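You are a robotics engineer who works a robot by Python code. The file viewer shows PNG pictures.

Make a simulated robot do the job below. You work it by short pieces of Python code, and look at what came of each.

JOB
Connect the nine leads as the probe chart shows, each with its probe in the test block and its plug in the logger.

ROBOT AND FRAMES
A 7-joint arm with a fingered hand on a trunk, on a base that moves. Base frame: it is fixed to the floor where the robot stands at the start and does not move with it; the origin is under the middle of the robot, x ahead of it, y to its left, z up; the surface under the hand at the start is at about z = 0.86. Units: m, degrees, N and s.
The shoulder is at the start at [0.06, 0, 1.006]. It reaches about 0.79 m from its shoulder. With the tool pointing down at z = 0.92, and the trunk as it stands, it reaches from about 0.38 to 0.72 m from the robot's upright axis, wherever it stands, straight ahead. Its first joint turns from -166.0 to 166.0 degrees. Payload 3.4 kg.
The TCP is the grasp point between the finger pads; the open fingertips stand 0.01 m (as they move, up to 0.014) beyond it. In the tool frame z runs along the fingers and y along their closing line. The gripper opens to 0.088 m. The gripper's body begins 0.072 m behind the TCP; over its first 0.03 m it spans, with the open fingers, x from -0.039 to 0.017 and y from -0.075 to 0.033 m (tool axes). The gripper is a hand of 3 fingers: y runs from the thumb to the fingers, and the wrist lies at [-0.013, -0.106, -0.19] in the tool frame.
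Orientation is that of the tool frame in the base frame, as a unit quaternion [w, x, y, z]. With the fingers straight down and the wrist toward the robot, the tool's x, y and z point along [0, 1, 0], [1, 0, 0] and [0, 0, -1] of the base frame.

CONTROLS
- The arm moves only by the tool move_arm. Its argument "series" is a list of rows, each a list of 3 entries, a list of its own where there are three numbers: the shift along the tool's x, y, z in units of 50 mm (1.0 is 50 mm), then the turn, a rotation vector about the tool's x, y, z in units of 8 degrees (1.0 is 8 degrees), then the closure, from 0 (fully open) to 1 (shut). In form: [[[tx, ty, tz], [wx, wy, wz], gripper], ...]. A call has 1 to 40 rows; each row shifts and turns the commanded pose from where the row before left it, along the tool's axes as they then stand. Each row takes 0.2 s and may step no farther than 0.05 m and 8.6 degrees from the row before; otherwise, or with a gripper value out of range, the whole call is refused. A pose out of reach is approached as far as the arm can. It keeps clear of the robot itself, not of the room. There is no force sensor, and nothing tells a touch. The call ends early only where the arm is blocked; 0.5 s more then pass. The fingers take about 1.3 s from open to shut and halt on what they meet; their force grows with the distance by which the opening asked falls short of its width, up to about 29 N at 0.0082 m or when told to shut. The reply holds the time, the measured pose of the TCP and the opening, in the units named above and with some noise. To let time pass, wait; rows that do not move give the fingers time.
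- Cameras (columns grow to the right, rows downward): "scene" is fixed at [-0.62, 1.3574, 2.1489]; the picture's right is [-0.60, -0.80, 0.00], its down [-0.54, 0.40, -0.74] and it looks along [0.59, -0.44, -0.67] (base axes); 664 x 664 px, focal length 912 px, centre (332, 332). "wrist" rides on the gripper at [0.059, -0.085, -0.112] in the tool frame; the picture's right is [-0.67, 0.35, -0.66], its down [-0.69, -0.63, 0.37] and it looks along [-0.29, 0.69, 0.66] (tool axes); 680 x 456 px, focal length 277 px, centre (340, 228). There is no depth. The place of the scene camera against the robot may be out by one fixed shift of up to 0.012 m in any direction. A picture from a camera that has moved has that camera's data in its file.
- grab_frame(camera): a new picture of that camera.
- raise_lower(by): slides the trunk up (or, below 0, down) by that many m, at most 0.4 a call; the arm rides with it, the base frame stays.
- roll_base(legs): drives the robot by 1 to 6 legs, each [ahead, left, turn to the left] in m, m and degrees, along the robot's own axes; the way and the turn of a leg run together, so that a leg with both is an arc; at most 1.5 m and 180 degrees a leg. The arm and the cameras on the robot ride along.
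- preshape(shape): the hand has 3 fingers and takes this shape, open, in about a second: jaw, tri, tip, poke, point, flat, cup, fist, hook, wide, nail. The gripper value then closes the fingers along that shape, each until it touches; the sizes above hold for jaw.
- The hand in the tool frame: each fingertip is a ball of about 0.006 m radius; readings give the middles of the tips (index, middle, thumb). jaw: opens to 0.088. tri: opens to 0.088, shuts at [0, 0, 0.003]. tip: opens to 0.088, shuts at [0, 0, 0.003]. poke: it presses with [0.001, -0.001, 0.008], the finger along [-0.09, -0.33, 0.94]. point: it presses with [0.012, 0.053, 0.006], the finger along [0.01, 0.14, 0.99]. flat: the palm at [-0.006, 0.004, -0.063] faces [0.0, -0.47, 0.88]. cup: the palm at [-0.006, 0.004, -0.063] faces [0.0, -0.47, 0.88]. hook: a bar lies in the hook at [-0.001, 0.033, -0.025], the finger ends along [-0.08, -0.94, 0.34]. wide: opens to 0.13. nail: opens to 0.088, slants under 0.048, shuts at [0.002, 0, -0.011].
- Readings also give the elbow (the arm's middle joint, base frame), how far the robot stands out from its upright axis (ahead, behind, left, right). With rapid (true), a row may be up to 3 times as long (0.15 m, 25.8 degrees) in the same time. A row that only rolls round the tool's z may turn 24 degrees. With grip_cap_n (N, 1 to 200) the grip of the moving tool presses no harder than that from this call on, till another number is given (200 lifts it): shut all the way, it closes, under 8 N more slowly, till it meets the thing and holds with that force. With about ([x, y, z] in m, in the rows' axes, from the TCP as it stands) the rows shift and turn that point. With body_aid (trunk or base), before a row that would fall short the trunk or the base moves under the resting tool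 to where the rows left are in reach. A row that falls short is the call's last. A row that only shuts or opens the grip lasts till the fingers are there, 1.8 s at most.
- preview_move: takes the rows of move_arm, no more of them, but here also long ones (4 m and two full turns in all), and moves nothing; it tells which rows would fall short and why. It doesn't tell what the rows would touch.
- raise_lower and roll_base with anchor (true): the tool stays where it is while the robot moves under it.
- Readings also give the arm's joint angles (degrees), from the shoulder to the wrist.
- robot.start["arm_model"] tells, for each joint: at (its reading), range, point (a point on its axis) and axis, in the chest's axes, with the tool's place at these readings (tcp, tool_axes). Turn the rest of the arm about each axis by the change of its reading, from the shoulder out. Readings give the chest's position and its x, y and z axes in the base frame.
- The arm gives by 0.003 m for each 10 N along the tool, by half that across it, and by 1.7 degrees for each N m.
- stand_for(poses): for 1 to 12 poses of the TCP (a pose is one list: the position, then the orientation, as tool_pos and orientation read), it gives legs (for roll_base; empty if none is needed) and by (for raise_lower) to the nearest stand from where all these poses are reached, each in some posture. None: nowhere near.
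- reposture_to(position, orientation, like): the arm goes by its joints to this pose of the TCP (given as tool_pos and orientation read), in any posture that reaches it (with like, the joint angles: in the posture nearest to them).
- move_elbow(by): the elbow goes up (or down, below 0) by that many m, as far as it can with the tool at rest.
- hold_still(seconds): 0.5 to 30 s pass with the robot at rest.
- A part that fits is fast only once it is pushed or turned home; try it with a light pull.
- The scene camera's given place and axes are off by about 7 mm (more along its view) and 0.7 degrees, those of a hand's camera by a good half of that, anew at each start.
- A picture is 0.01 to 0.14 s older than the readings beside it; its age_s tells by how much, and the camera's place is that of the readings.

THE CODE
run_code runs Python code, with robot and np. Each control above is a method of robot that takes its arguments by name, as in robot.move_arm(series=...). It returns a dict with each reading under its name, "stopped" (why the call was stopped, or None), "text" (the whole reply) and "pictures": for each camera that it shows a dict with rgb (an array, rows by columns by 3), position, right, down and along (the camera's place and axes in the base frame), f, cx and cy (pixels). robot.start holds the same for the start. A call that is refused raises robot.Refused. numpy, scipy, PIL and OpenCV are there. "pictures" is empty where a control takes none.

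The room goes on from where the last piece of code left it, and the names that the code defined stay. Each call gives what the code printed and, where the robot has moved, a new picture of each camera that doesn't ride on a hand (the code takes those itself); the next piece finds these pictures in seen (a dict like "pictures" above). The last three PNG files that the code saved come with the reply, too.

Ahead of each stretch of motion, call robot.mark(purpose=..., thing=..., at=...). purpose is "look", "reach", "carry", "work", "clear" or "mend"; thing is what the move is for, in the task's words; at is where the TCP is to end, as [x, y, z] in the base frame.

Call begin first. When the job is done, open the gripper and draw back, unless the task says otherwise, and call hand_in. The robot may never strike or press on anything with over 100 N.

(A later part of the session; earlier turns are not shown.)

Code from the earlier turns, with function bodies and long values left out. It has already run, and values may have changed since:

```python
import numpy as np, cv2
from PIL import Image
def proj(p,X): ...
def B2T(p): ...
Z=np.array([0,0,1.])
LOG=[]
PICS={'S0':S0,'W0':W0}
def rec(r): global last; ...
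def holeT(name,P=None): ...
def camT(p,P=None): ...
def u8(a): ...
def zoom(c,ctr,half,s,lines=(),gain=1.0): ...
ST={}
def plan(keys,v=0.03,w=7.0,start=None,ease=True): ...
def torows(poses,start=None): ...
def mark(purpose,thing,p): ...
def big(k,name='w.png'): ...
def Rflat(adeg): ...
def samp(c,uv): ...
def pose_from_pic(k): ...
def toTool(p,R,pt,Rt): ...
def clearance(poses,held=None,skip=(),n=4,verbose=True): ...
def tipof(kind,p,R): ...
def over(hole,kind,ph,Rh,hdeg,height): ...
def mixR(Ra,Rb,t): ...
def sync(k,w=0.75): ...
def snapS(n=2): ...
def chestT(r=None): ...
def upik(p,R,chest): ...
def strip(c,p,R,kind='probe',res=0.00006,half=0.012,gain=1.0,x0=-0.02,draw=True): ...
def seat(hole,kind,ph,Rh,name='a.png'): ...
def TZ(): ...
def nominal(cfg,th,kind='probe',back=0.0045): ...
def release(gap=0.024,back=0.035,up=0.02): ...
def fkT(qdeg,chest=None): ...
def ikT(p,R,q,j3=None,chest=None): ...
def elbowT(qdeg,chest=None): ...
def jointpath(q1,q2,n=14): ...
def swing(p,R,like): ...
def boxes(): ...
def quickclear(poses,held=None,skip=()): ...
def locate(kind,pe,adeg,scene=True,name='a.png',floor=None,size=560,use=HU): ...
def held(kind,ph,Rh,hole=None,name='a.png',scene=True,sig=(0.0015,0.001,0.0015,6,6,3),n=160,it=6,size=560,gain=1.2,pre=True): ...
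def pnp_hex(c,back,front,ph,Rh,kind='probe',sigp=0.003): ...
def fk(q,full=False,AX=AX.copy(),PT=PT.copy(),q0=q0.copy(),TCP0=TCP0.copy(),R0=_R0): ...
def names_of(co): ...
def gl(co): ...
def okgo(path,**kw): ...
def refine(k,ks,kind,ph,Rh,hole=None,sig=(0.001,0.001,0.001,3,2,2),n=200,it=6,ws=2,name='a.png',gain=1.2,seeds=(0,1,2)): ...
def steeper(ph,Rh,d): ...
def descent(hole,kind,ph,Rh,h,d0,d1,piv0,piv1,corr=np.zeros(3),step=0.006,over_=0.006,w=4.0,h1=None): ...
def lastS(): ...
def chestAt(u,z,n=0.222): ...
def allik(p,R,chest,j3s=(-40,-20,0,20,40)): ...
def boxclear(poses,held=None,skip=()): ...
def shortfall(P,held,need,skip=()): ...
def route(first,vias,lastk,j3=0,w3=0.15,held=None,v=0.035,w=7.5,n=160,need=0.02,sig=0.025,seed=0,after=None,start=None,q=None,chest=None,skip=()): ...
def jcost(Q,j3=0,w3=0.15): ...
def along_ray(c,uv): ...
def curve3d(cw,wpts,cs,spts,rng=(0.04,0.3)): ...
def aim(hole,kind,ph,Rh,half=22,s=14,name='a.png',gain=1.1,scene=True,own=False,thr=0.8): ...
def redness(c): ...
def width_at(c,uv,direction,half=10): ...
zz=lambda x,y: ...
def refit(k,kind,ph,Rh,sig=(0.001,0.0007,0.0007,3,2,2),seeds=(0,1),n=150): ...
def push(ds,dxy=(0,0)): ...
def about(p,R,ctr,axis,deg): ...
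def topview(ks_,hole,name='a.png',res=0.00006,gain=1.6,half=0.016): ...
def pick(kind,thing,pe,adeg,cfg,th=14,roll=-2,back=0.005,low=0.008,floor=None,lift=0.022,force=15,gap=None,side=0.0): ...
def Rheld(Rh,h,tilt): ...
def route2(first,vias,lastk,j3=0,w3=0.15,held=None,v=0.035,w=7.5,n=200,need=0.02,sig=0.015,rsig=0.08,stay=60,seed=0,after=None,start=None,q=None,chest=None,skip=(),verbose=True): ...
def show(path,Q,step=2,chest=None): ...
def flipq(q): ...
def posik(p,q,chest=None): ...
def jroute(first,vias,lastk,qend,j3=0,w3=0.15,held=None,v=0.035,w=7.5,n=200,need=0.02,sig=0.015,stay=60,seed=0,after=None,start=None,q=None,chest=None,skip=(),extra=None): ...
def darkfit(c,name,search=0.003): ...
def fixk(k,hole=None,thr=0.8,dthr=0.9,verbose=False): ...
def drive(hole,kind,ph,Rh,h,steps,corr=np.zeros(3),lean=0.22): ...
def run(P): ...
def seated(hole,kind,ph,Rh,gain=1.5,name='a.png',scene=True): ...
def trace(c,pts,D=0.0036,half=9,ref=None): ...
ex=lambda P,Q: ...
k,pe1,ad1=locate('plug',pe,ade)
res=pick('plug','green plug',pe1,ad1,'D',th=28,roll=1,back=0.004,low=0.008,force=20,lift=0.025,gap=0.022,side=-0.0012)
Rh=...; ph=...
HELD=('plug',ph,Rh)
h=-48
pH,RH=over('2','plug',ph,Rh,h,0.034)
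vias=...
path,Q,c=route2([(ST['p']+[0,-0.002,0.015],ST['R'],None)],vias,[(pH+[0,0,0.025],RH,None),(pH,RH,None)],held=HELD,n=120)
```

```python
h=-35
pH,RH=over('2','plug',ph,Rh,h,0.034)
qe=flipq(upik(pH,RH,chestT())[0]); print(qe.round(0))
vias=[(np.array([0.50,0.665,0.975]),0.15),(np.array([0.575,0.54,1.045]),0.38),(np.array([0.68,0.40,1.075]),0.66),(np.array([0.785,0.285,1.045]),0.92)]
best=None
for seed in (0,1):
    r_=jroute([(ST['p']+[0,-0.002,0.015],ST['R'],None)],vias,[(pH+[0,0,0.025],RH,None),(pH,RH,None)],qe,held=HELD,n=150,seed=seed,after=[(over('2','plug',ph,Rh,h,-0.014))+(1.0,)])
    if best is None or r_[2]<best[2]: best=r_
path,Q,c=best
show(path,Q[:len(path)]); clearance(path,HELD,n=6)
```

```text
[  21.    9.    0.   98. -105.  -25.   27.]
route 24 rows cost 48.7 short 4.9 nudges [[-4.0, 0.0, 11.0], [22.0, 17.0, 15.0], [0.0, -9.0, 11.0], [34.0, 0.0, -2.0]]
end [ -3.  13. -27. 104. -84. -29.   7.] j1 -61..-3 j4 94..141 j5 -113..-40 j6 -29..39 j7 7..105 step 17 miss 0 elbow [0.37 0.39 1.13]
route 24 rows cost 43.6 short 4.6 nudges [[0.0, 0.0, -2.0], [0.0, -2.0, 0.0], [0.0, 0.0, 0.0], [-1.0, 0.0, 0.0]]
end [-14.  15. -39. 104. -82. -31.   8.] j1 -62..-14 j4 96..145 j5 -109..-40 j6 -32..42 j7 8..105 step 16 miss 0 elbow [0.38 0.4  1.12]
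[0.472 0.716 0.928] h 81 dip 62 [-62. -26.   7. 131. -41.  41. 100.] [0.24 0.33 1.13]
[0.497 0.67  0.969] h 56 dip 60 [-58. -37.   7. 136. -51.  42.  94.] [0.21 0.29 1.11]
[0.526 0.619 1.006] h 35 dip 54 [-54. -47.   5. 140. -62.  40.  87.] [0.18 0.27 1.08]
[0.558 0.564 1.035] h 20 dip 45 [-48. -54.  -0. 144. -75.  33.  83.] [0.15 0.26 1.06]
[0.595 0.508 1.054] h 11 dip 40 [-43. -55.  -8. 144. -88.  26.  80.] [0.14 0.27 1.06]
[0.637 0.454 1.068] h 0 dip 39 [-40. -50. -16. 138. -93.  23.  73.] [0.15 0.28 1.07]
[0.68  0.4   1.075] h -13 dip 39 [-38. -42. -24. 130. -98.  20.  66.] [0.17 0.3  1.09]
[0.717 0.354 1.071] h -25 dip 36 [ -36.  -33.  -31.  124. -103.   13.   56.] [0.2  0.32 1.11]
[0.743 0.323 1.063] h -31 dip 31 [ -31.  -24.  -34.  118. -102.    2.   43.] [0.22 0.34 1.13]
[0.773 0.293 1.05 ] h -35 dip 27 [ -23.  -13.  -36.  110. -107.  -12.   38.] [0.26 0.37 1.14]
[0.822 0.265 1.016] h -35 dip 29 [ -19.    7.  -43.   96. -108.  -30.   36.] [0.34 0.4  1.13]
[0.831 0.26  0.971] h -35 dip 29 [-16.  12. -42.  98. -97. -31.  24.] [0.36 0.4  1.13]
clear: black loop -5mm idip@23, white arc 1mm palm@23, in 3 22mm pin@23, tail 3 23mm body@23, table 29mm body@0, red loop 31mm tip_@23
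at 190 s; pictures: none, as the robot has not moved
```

```python
vias=[(np.array([0.525,0.685,0.975]),0.15),(np.array([0.62,0.57,1.045]),0.40),(np.array([0.715,0.425,1.075]),0.68),(np.array([0.80,0.29,1.045]),0.93)]
best=None
for seed in (0,1):
    r_=jroute([(ST['p']+[0.002,-0.002,0.015],ST['R'],None)],vias,[(pH+[0,0,0.025],RH,None),(pH,RH,None)],qe,held=HELD,n=150,seed=seed,after=[(over('2','plug',ph,Rh,h,-0.014))+(1.0,)])
    if best is None or r_[2]<best[2]: best=r_
path,Q,c=best
show(path,Q[:len(path)]); clearance(path,HELD,n=6)
print([ (R@Rh[:,0]).round(2).tolist() for p,R,g in path[::3]])
print(robot.preview_move(series=torows(path))['text'])
```

```text
route 23 rows cost 41.4 short 4.8 nudges [[0.0, 0.0, 0.0], [-2.0, 0.0, 0.0], [0.0, 0.0, 0.0], [10.0, 0.0, -11.0]]
end [  2.  13. -22. 104. -84. -28.   7.] j1 -61..2 j4 95..137 j5 -119..-40 j6 -29..38 j7 7..104 step 18 miss 0 elbow [0.37 0.39 1.13]
route 23 rows cost 43.2 short 4.7 nudges [[9.0, -7.0, -6.0], [-3.0, 0.0, -14.0], [0.0, -1.0, 13.0], [0.0, -0.0, 1.0]]
end [ -2.  13. -26. 104. -84. -29.   7.] j1 -61..-2 j4 94..139 j5 -110..-40 j6 -30..39 j7 7..104 step 17 miss 0 elbow [0.37 0.39 1.13]
[0.468 0.732 0.897] h 88 dip 62 [-61. -21.   8. 131. -40.  38. 104.] [0.25 0.35 1.13]
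[0.5   0.707 0.95 ] h 72 dip 58 [-58. -29.   6. 133. -47.  35.  98.] [0.23 0.32 1.12]
[0.54  0.669 0.99 ] h 55 dip 54 [-54. -36.   2. 135. -57.  29.  92.] [0.21 0.3  1.11]
[0.579 0.621 1.022] h 38 dip 50 [-48. -40.  -2. 136. -68.  24.  86.] [0.19 0.3  1.1 ]
[0.618 0.569 1.045] h 24 dip 44 [-38. -42.  -6. 137. -85.  14.  88.] [0.17 0.31 1.1 ]
[0.657 0.514 1.062] h 10 dip 41 [ -33.  -39.  -12.  134. -101.    9.   87.] [0.17 0.32 1.1 ]
[0.691 0.46  1.072] h -6 dip 38 [ -23.  -33.  -12.  128. -101.    3.   72.] [0.18 0.35 1.12]
[0.729 0.405 1.074] h -19 dip 35 [ -12.  -24.  -12.  120. -106.   -5.   64.] [0.21 0.38 1.13]
[0.759 0.362 1.066] h -29 dip 32 [  -6.  -16.  -12.  113. -116.  -11.   60.] [0.24 0.39 1.14]
[0.79  0.318 1.049] h -35 dip 27 [  -6.   -7.  -17.  106. -118.  -15.   48.] [0.28 0.39 1.14]
[0.825 0.269 1.015] h -35 dip 28 [  -3.    6.  -24.   95. -111.  -27.   36.] [0.34 0.39 1.14]
[0.831 0.26  0.971] h -35 dip 29 [  -0.   10.  -24.   98. -101.  -28.   25.] [0.36 0.39 1.13]
clear: black loop -5mm idip@22, white arc 1mm palm@22, in 3 22mm pin@22, tail 3 23mm body@22, table 29mm body@0, red loop 31mm tip_@22
[[-0.04, 1.0, -0.03], [-0.1, 1.0, -0.01], [-0.06, 0.98, -0.17], [0.05, 0.93, -0.37], [0.19, 0.73, -0.66], [0.2, 0.43, -0.88], [0.12, 0.07, -0.99], [0.0, 0.0, -1.0]]
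every row is in reach
fingertips at the last pose, as now bent (base frame): [[0.644, 0.589, 0.975], [0.613, 0.582, 1.001], [0.638, 0.565, 0.975]]
at 190 s; pictures: scene
```

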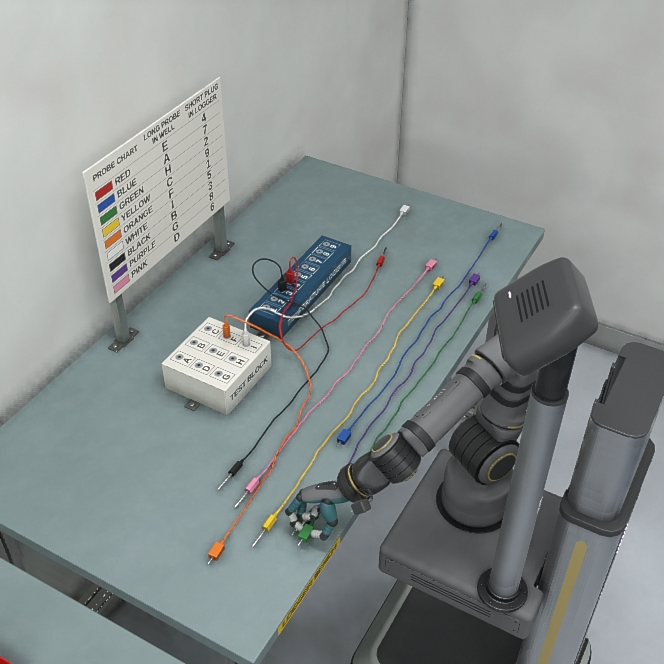

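```python
mark('carry','green plug',pH)
okgo(path,fuse=0.3); print(last['fingertips'])
k,ks,ph,Rh=held('plug',ph,Rh,'2'); big(k)
Image.fromarray(PICS[ks]['rgb']).crop((150,200,480,480)).resize((1320,1120),Image.BICUBIC).save('s.png')
```

```text
rows 23 err mm [ 0.6 -0.8 -0.5] deg [-0.19 -0.08 -0.16] t 195.5 stopped None tcpT [0.8319 0.2589 0.9712] gap 0.0114 q [-94.3, -46.7, -85.3, 97.9, -67.4, 21.3, -47.4] baseT [0.222 0.398] 0.2 chest z 0.8782
[[0.0032, 0.0108, -0.0112], [-0.0062, -0.0019, -0.05], [0.0036, -0.0143, -0.0106]]
  in hand [ 5.3 -0.5 -7.1] [ 0.952 -0.025  0.305] tip [31.9 -1.2  1.4] score 155
  in hand [ 5.2 -0.8 -7.5] [0.909 0.055 0.412] tip [30.6  0.7  4. ] score 158
W82 S60 rings 1 pic-cmd [ 0.2  0.1 -0.4] axis [-0.019  0.118 -0.993] tip - hole [ 0.   3.7 32.6]
at 195 s; pictures: scene, a.png, w.png, s.png
```

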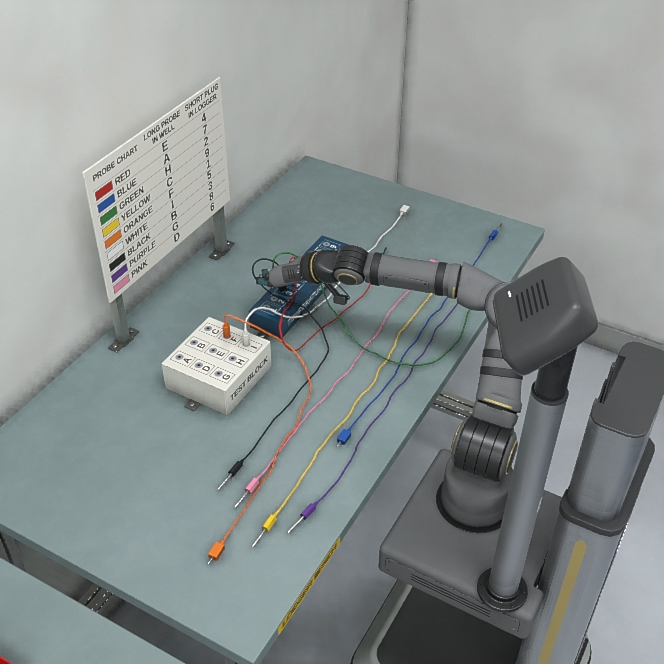

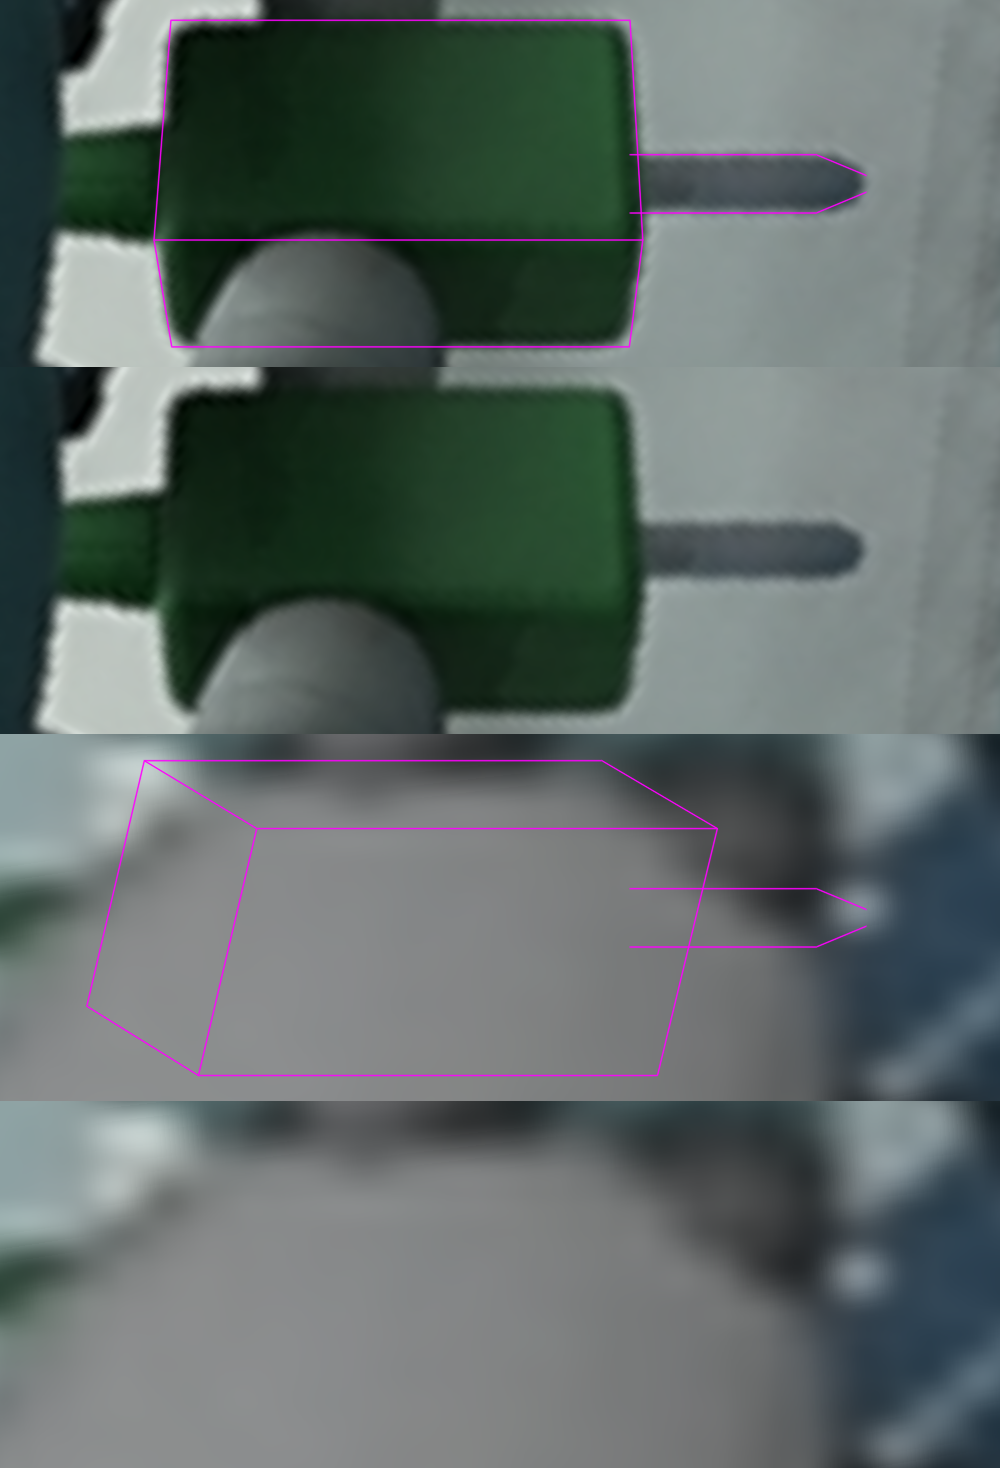

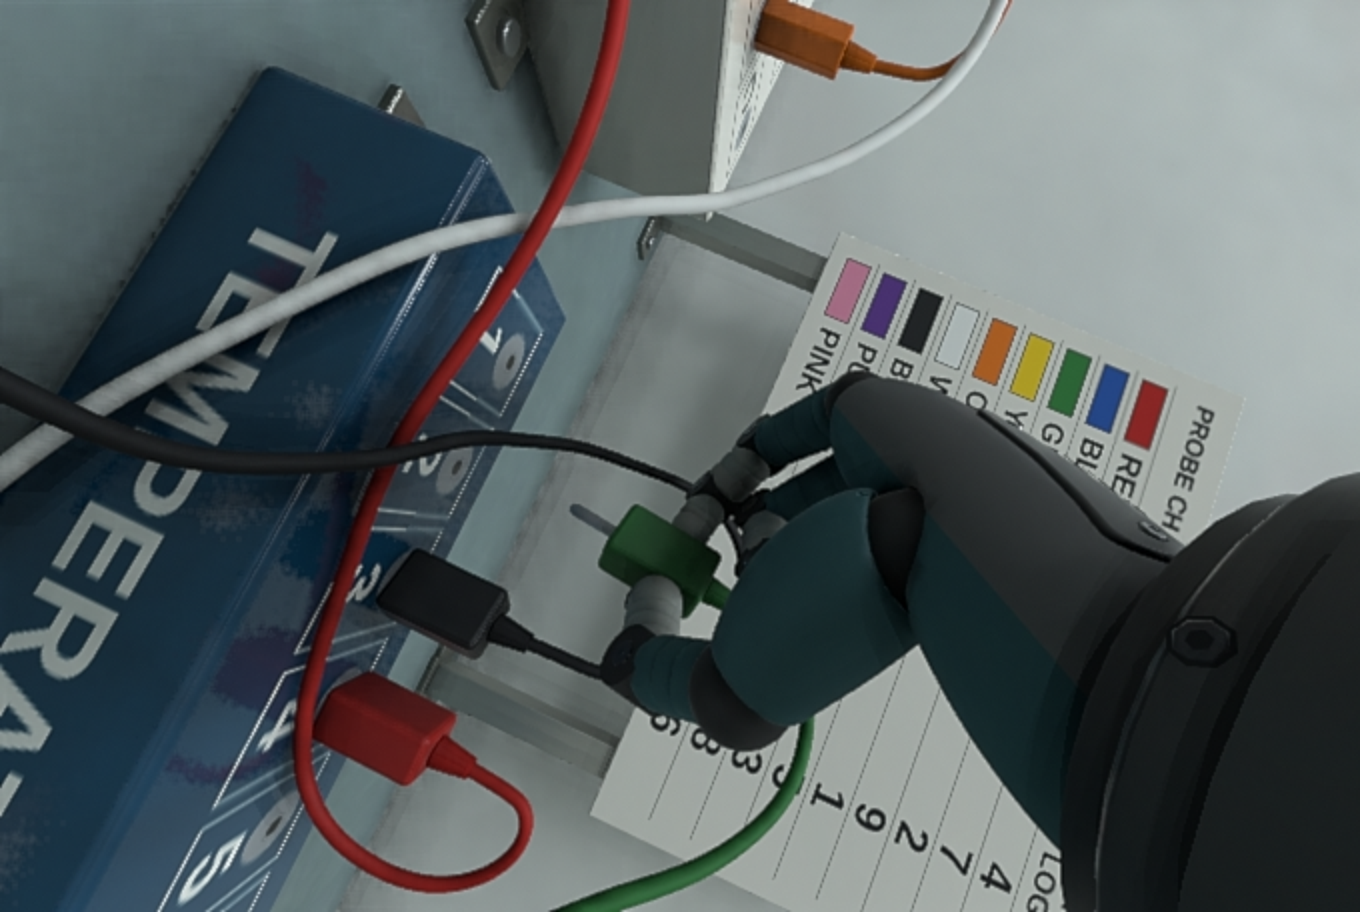

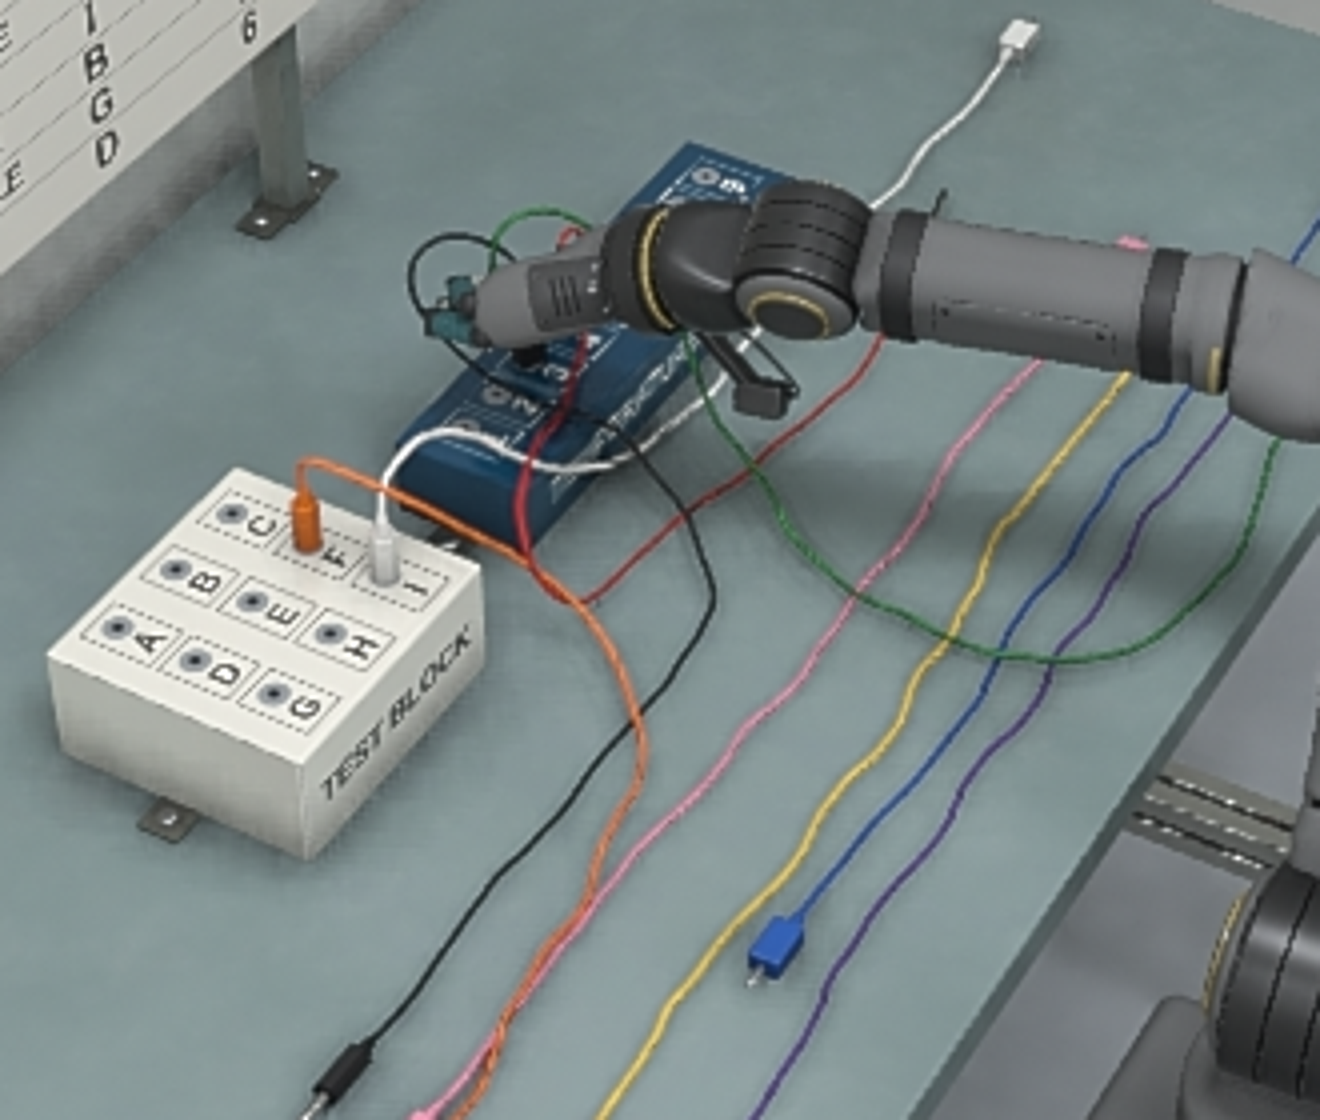

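```python
from scipy.interpolate import splprep,splev
def rayof(c,uv):
    uv=np.atleast_2d(uv); d=c['along']+((uv[:,0]-c['cx'])/c['f'])[:,None]*c['right']+((uv[:,1]-c['cy'])/c['f'])[:,None]*c['down']; return d/np.linalg.norm(d,axis=1)[:,None]
def curve3(ca,A,cb,B,n=24):
    """two pictures of one cable -> points in space"""
    def dense(P,m): P=np.array(P,float); t,_=splprep(P.T,s=0,k=min(3,len(P)-1)); return np.array(splev(np.linspace(0,1,m),t)).T
    ra=rayof(ca,dense(A,400)); rb=rayof(cb,dense(B,n)); w=ca['position']-cb['position']; out=[]
    for b in rb:
        nrm=np.cross(w,b); nrm/=np.linalg.norm(nrm); f=ra@nrm
        for i in np.nonzero(f[:-1]*f[1:]<0)[0]:
            s,t=np.linalg.lstsq(np.stack([ra[i],-b],1),-w,rcond=None)[0]
            if s>0: out.append(ca['position']+s*ra[i])
    return np.array(out)
print(fixk(k,verbose=True))
cw=camT(PICS[k]); cs=camT(PICS[ks])
A=np.array([(0,380),(100,430),(200,457),(300,463),(400,452),(480,438),(550,443),(620,460),(690,490)])/2
B=np.array([(445,345),(480,368),(520,388),(560,405),(600,425),(640,452),(680,505)])/4+[150,200]
print(((curve3(cw,A,cs,B)-holeT('2'))*1e3).round())
print(B2T(np.array(last['elbow'])) if 'elbow' in last else last.keys())
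k2=aim('2','plug',ph,Rh,half=75,s=4,own=True)
```

```text
{'C': [0.15, 0.04], '1': [0.15, -0.01], '2*': [-0.11, 0.03], '5*': [-0.07, -0.06]} dT [ 0.9 -1.4  0. ]
['C', '1', '2*', '5*']
[[ 17.  21.  42.]
 [ 11.  21.  38.]
 [  6.  20.  36.]
 [ -0.  19.  33.]
 [ -6.  17.  30.]
 [-12.  16.  28.]
 [-18.  15.  26.]
 [-24.  13.  24.]
 [-30.  12.  22.]
 [-36.  10.  20.]
 [-41.   7.  16.]
 [-45.   2.  11.]
 [-49.  -3.   5.]
 [-53.  -7.  -0.]
 [-59. -10.  -4.]
 [-64. -11.  -7.]
 [-71. -12. -10.]
 [-77. -11. -11.]
 [-84. -10. -13.]]
[0.32866225 0.21525607 1.0628    ]
W83 rings ['C', '1', '2*', '5*'] pic-cmd [ 1.  -0.7 -0.7] meas-cmd [ 0.4 -0.5 -0.4] tip - hole [ 0.9  2.8 32.2]
at 195 s; pictures: a.png, strip.png
```

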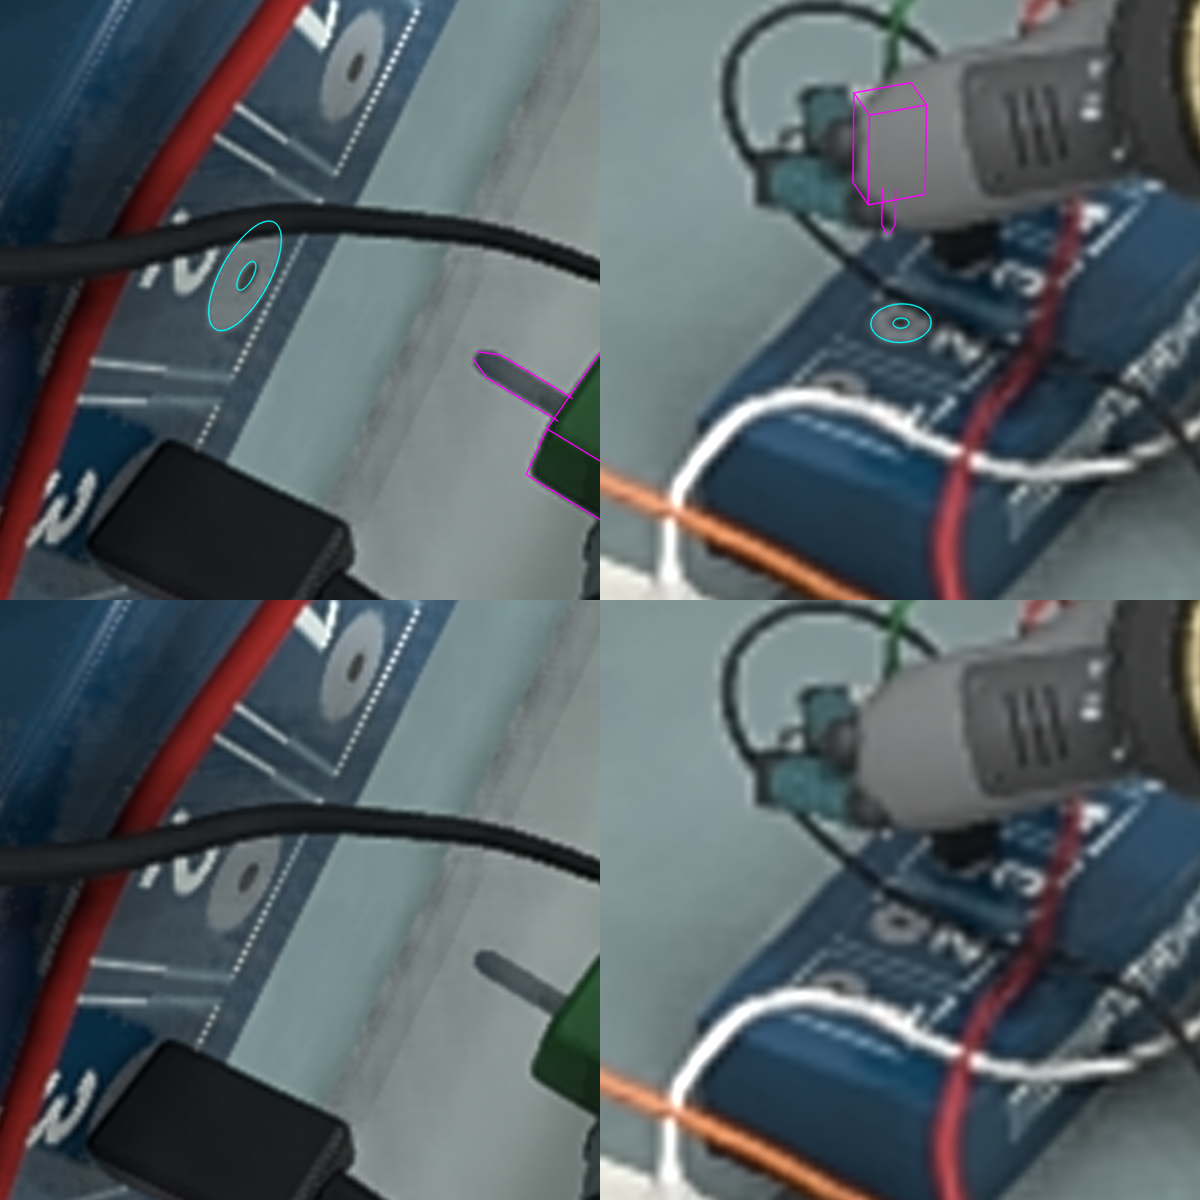

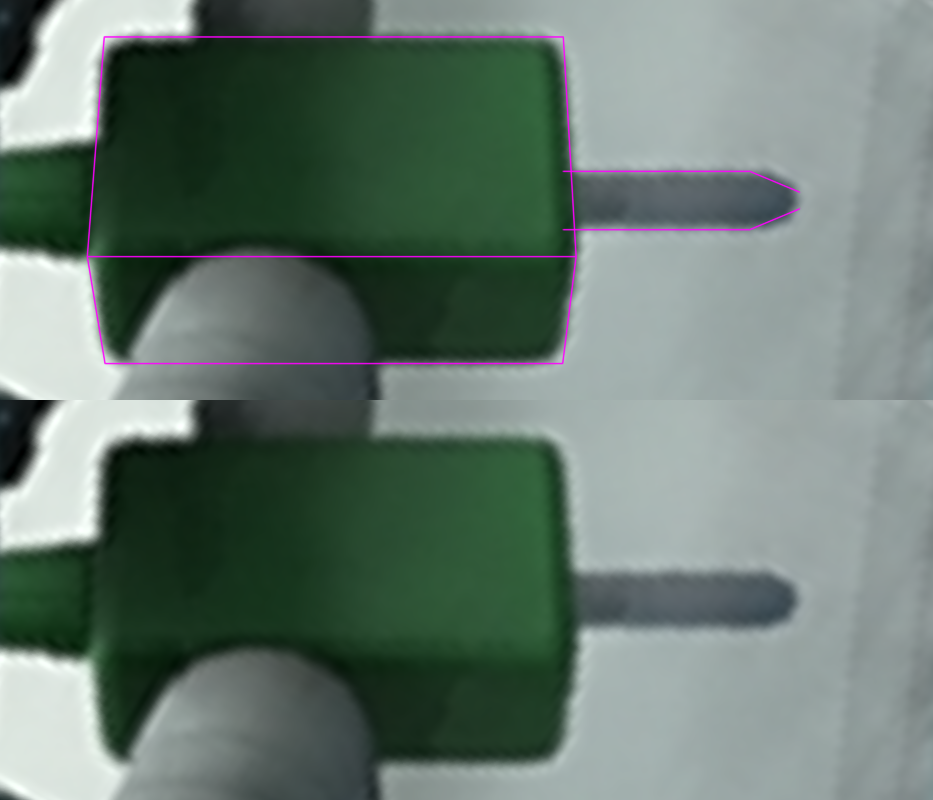

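```python
ks2=snapS(8); cs=camT(PICS[ks2]); pt,Rt=pose_from_pic(k2); tip=pt+Rt@tipof('plug',ph,Rh)
v=tip-camT(PICS[k2])['position']; v/=np.linalg.norm(v)
L=[(proj(cs,np.array([tip+v*d,tip+v*d+Z*0.004])),c_) for d,c_ in ((0,(255,0,255)),(-0.003,(0,255,0)),(0.003,(255,255,0)))]
Image.fromarray(np.hstack([zoom(cs,proj(cs,tip),8,36,l,1.3) for l in (L,())])).save('a.png')
```

```text
at 195 s; pictures: a.png
```

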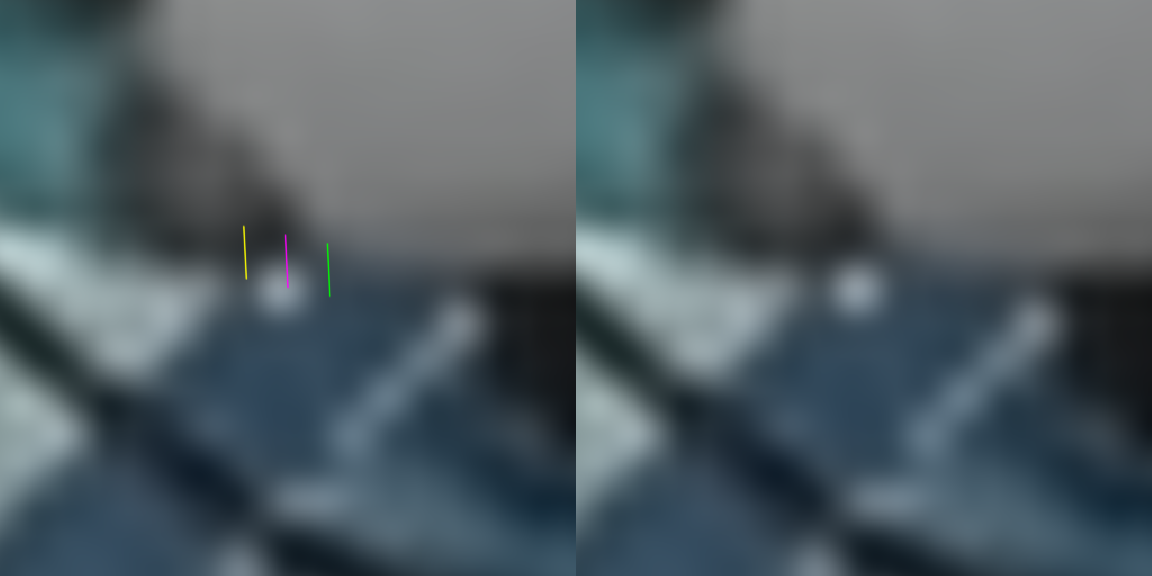

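```python
c0=camT(PICS['S59'])
Image.fromarray(np.vstack([np.hstack([zoom(c_,proj(cs,tip),12,24,(),1.3) for c_ in (cs,c0)]),np.hstack([strip(cs,pt+Rt@ph,Rt@Rh,'plug',res=0.0001,half=0.011,gain=1.3,draw=d_,x0=-0.05)[:, :576] for d_ in (True,False)])])).save('a.png')
ax=np.array([0.925,0.024,0.38]); ax/=np.linalg.norm(ax); yy=np.array([-0.016,1,-0.024]); yy-=ax*(ax@yy); yy/=np.linalg.norm(yy)
print(Rh.round(2)); Rp=np.stack([ax,np.sign(Rh[1,1])*yy,np.cross(ax,np.sign(Rh[1,1])*yy)],1)
a_,b_=refit(k2,'plug',np.array([0.0053,-0.0011,-0.0076]),Rp,sig=(0.001,0.0004,0.001,2,3,1),seeds=(0,1,2))
```

```text
[[ 0.91  0.06  0.41]
 [ 0.06 -1.    0.02]
 [ 0.41  0.   -0.91]]
  in hand [ 5.3 -0.8 -7.5] [0.918 0.04  0.394] tip [31.   0.3  3.5] 167
  in hand [ 5.4 -1.  -7.6] [0.917 0.044 0.396] tip [31.1  0.3  3.4] 166
  in hand [ 5.4 -0.7 -7.4] [0.919 0.041 0.392] tip [31.   0.4  3.6] 167
at 195 s; pictures: a.png
```

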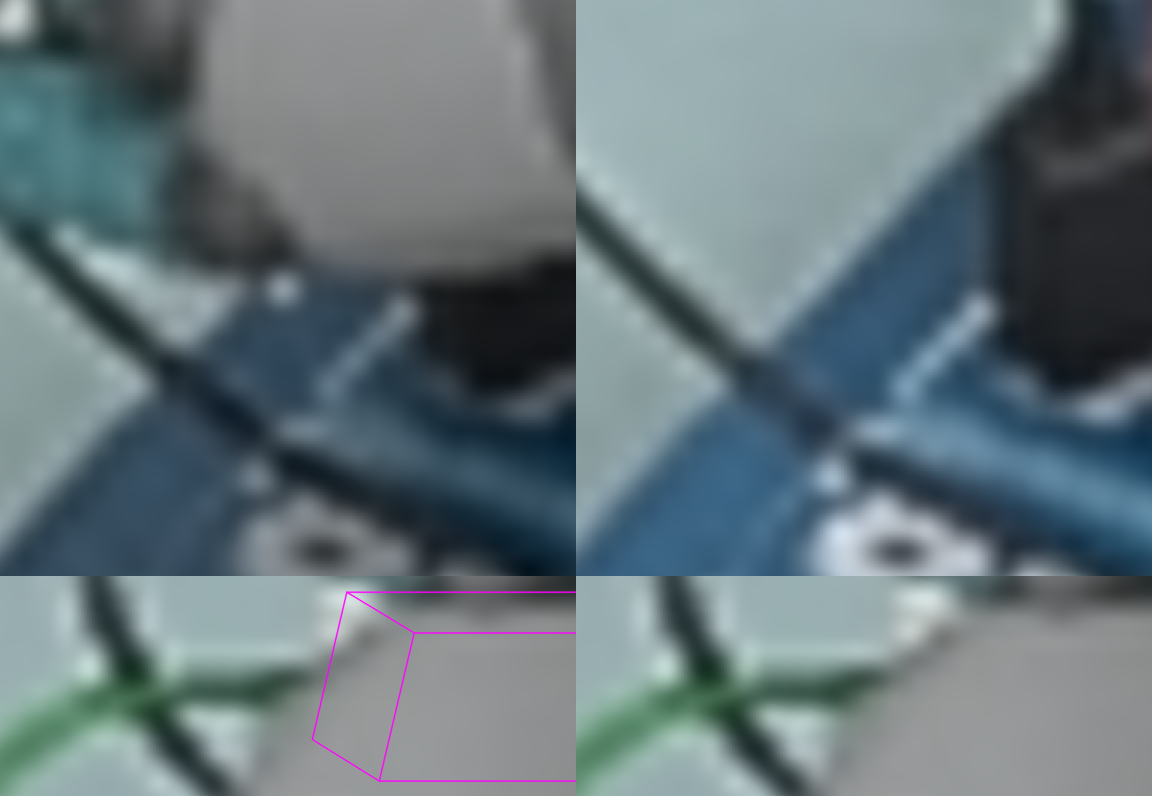

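```python
ph,Rh=(a_+ph)/2,mixR(b_,Rh,0.5); HELD=('plug',ph,Rh); sync(k2)
p1,R1=over('2','plug',ph,Rh,h,0.018); p2,R2=over('2','plug',ph,Rh,h,0.0025)
path=plan([(p1+[0,-0.001,0],R1,None),(p2,R2,None)],v=0.009,w=4)
clearance(path,HELD,n=5); mark('carry','green plug',p2)
okgo(path,fuse=0.0); print(last['fingertips'])
k=aim('2','plug',ph,Rh); big(k)
```

```text
clear: white arc -13mm palm@5, black loop -6mm idip@0, logger 2mm pin@5, in 3 9mm ttip@5, tail 3 13mm ttip@4
rows 6 err mm [-0.8  1.   0.1] deg [0.23 0.01 0.18] t 197.7 stopped None tcpT [0.8298 0.261  0.9414] gap 0.0115 q [-93.1, -42.0, -91.3, 103.9, -75.3, 11.3, -43.1] baseT [0.222 0.398] 0.2 chest z 0.8781
[[0.0032, 0.0108, -0.0112], [-0.0062, -0.0019, -0.05], [0.0036, -0.0143, -0.0106]]
W84 rings [] pic-cmd [-0.5  1.5  0.4] meas-cmd [-0.8  1.   0.1] tip - hole [-0.6  1.6  2.9]
at 198 s; pictures: scene, a.png, strip.png, w.png
```

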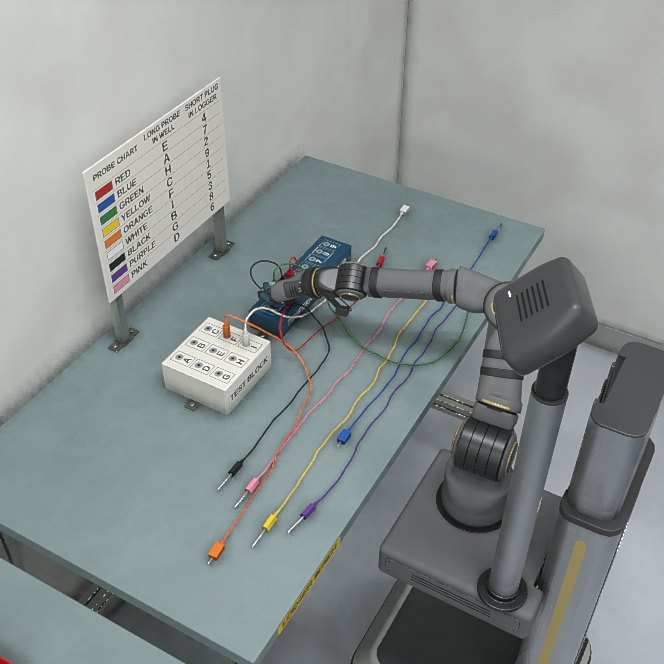

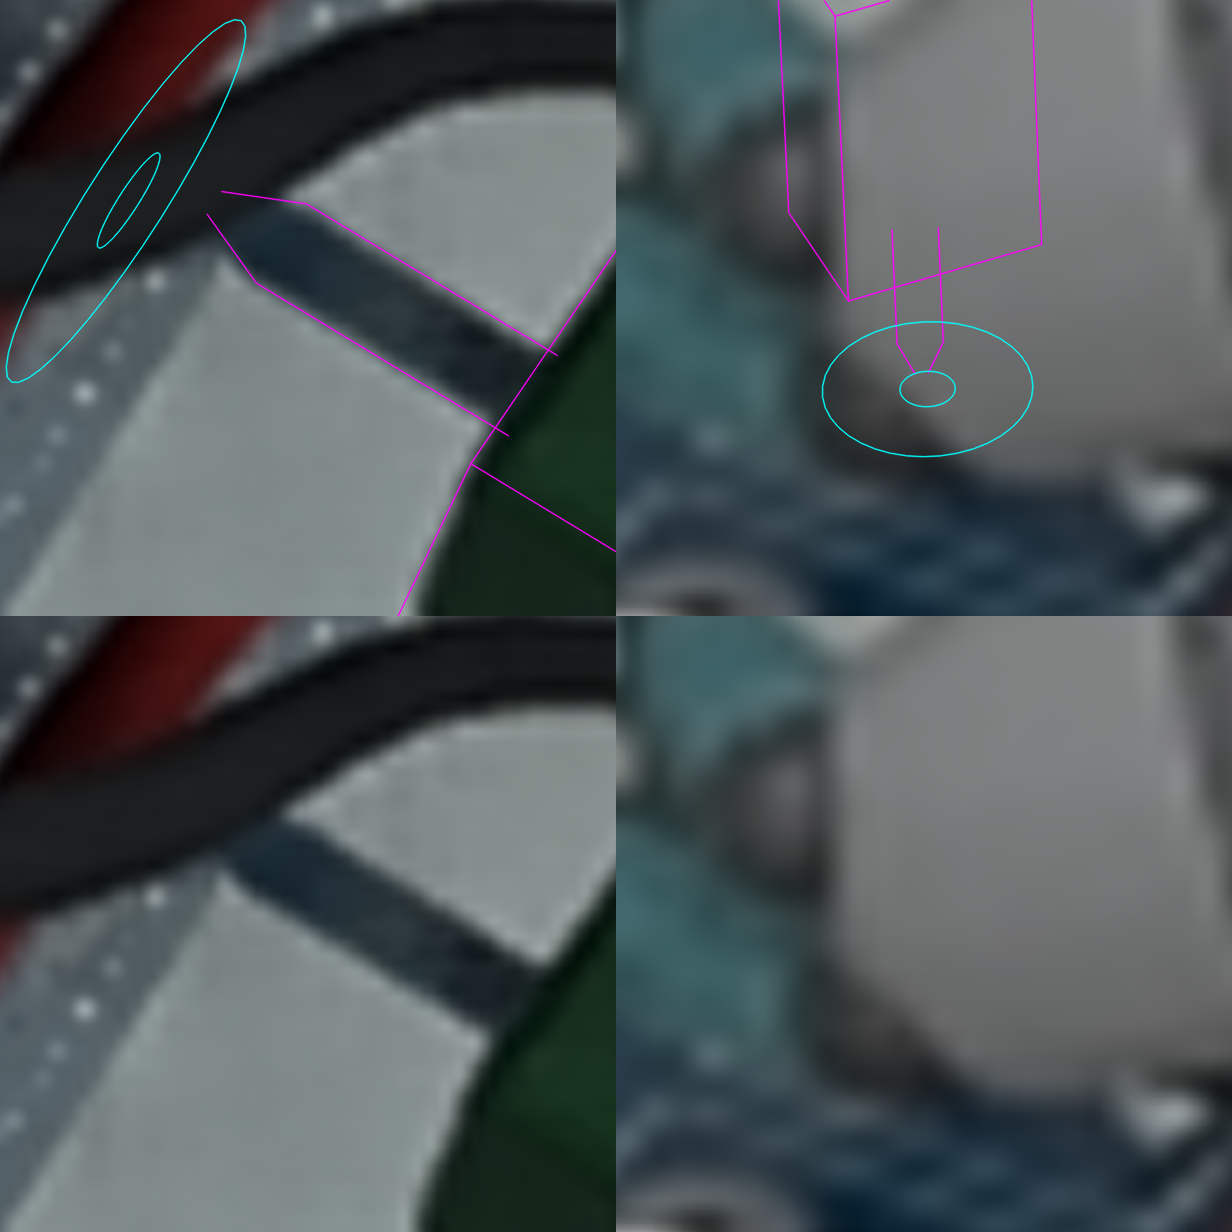

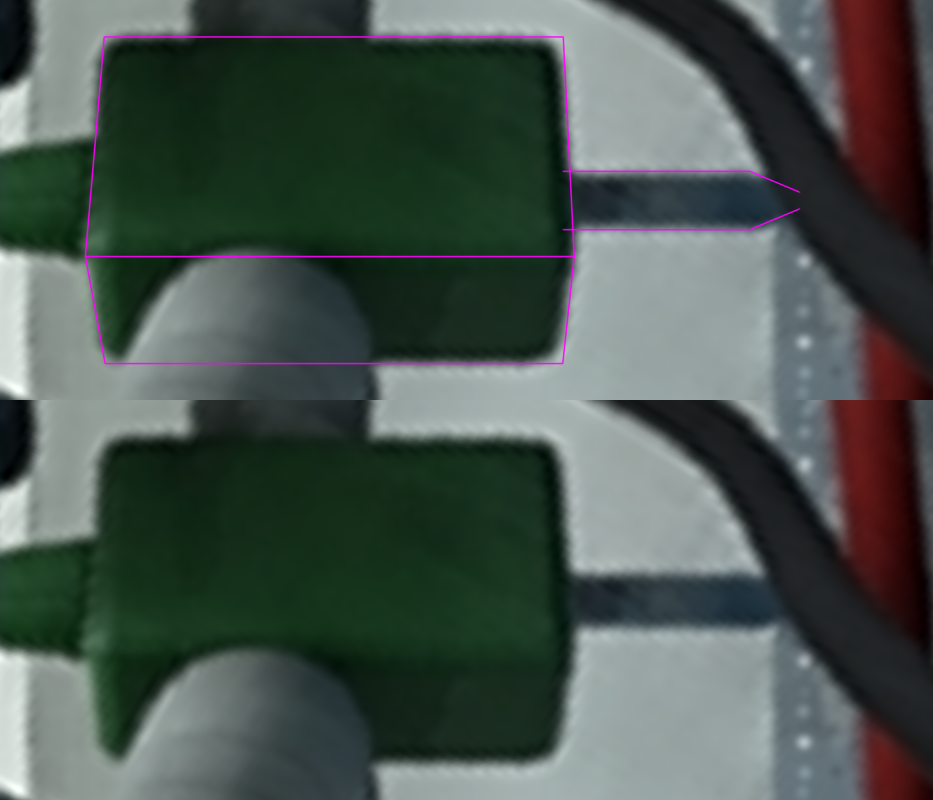

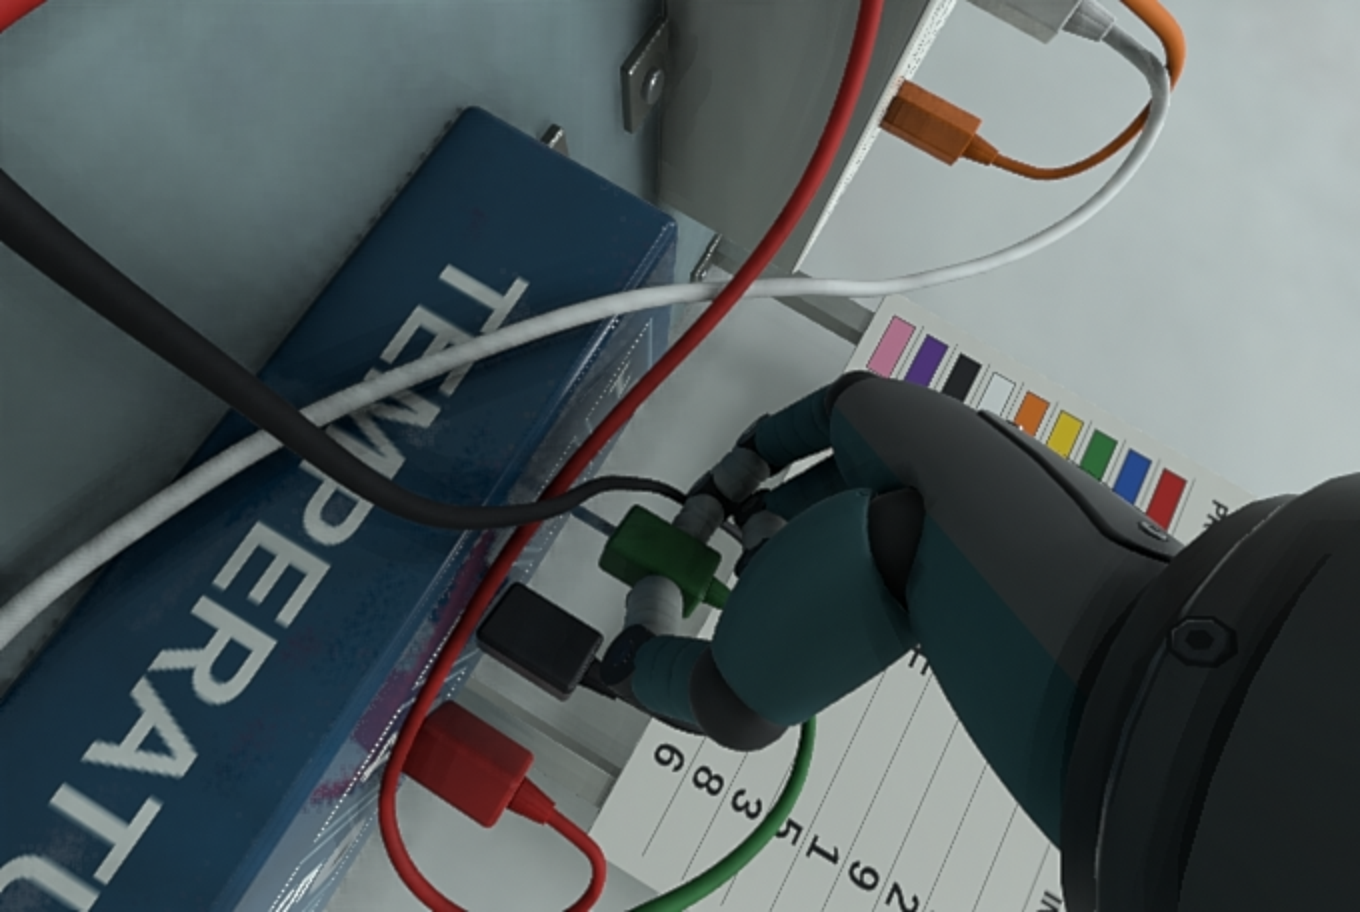

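```python
print([(n_,lo.round(4),hi.round(4)) for n_,lo,hi in boxes()[:4]])
from scipy.ndimage import gaussian_filter,binary_dilation
from scipy.optimize import minimize
def planefix(k,kref,o,e1,e2,l1,l2,res=0.0004,name='b.png',maskf=None,prior=1.0):
    """the place of picture k from a textured plane that kref (of known place) shows too"""
    a=np.arange(0,l1,res); b=np.arange(0,l2,res); X=np.array(o)+a[None,:,None]*np.array(e1)+b[:,None,None]*np.array(e2)
    def view(kk):
        c=camT(PICS[kk]); uv=proj(c,X); im=samp(c,uv).astype(float); ok=(uv[...,0]>2)&(uv[...,0]<c['rgb'].shape[1]-2)&(uv[...,1]>2)&(uv[...,1]<c['rgb'].shape[0]-2)&((X-c['position'])@c['along']>0.01)
        return im,ok
    def hp(im): g=np.log(im.mean(2)+12); return gaussian_filter(g,0.8)-gaussian_filter(g,5)
    A,oa=view(kref); Ah=hp(A); keep=PICS[k].get('dT',np.zeros(3)).copy()
    def sc(x):
        PICS[k]['dT']=x*1e-3; B,ob=view(k); m=oa&ob; d=(Ah-hp(B))[m]
        return np.mean(d*d/(d*d+0.06**2))+prior*0.0005*(x@x)
    best=min((minimize(sc,x0,method='Nelder-Mead',options=dict(xatol=0.02,fatol=1e-5,initial_simplex=np.vstack([x0,x0+0.8*np.eye(3)]))) for x0 in (keep*1e3,np.zeros(3)+0.3)),key=lambda r:r.fun)
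    s0=sc(np.zeros(3)); sc(best.x); B,ob=view(k)
    Image.fromarray(u8(np.vstack([1.5*A,1.5*B,np.stack([128+300*Ah,128+300*hp(B),128+300*hp(B)],-1)]))).resize((len(a)*3,len(b)*9),Image.BICUBIC).save(name)
    print('dT',best.x.round(2),'cost',round(s0,3),'->',round(best.fun,3))
def logfront(k,kref,u1=0.325,l=0.13,**kw): planefix(k,kref,[0.767,u1,0.905],[0,-1,0],[0,0,-1],l,0.04,**kw)
logfront(k,k2)
pt,Rt=pose_from_pic(k); print('tip - hole',((pt+Rt@tipof('plug',ph,Rh)-holeT('2'))*1e3).round(1))
```

```text
[('block', array([0.7437, 0.401 , 0.    ]), array([0.8947, 0.557 , 0.9297])), ('logger', array([0.7671, 0.0145, 0.    ]), array([0.8491, 0.3225, 0.9096])), ('table', array([ 0.42, -0.33,  0.  ]), array([1.1   , 0.96  , 0.8596])), ('chart', array([1.03, 0.05, 0.9 ]), array([1.06, 0.6 , 1.4 ]))]
code150:10: RuntimeWarning: invalid value encountered in log
  def hp(im): g=np.log(im.mean(2)+12); return gaussian_filter(g,0.8)-gaussian_filter(g,5)
code9:57: RuntimeWarning: invalid value encountered in cast
  def u8(a): return np.clip(a,0,255).astype(np.uint8)
dT [0. 0. 0.] cost nan -> nan
tip - hole [-0.6  1.6  2.9]
at 198 s; pictures: b.png
```

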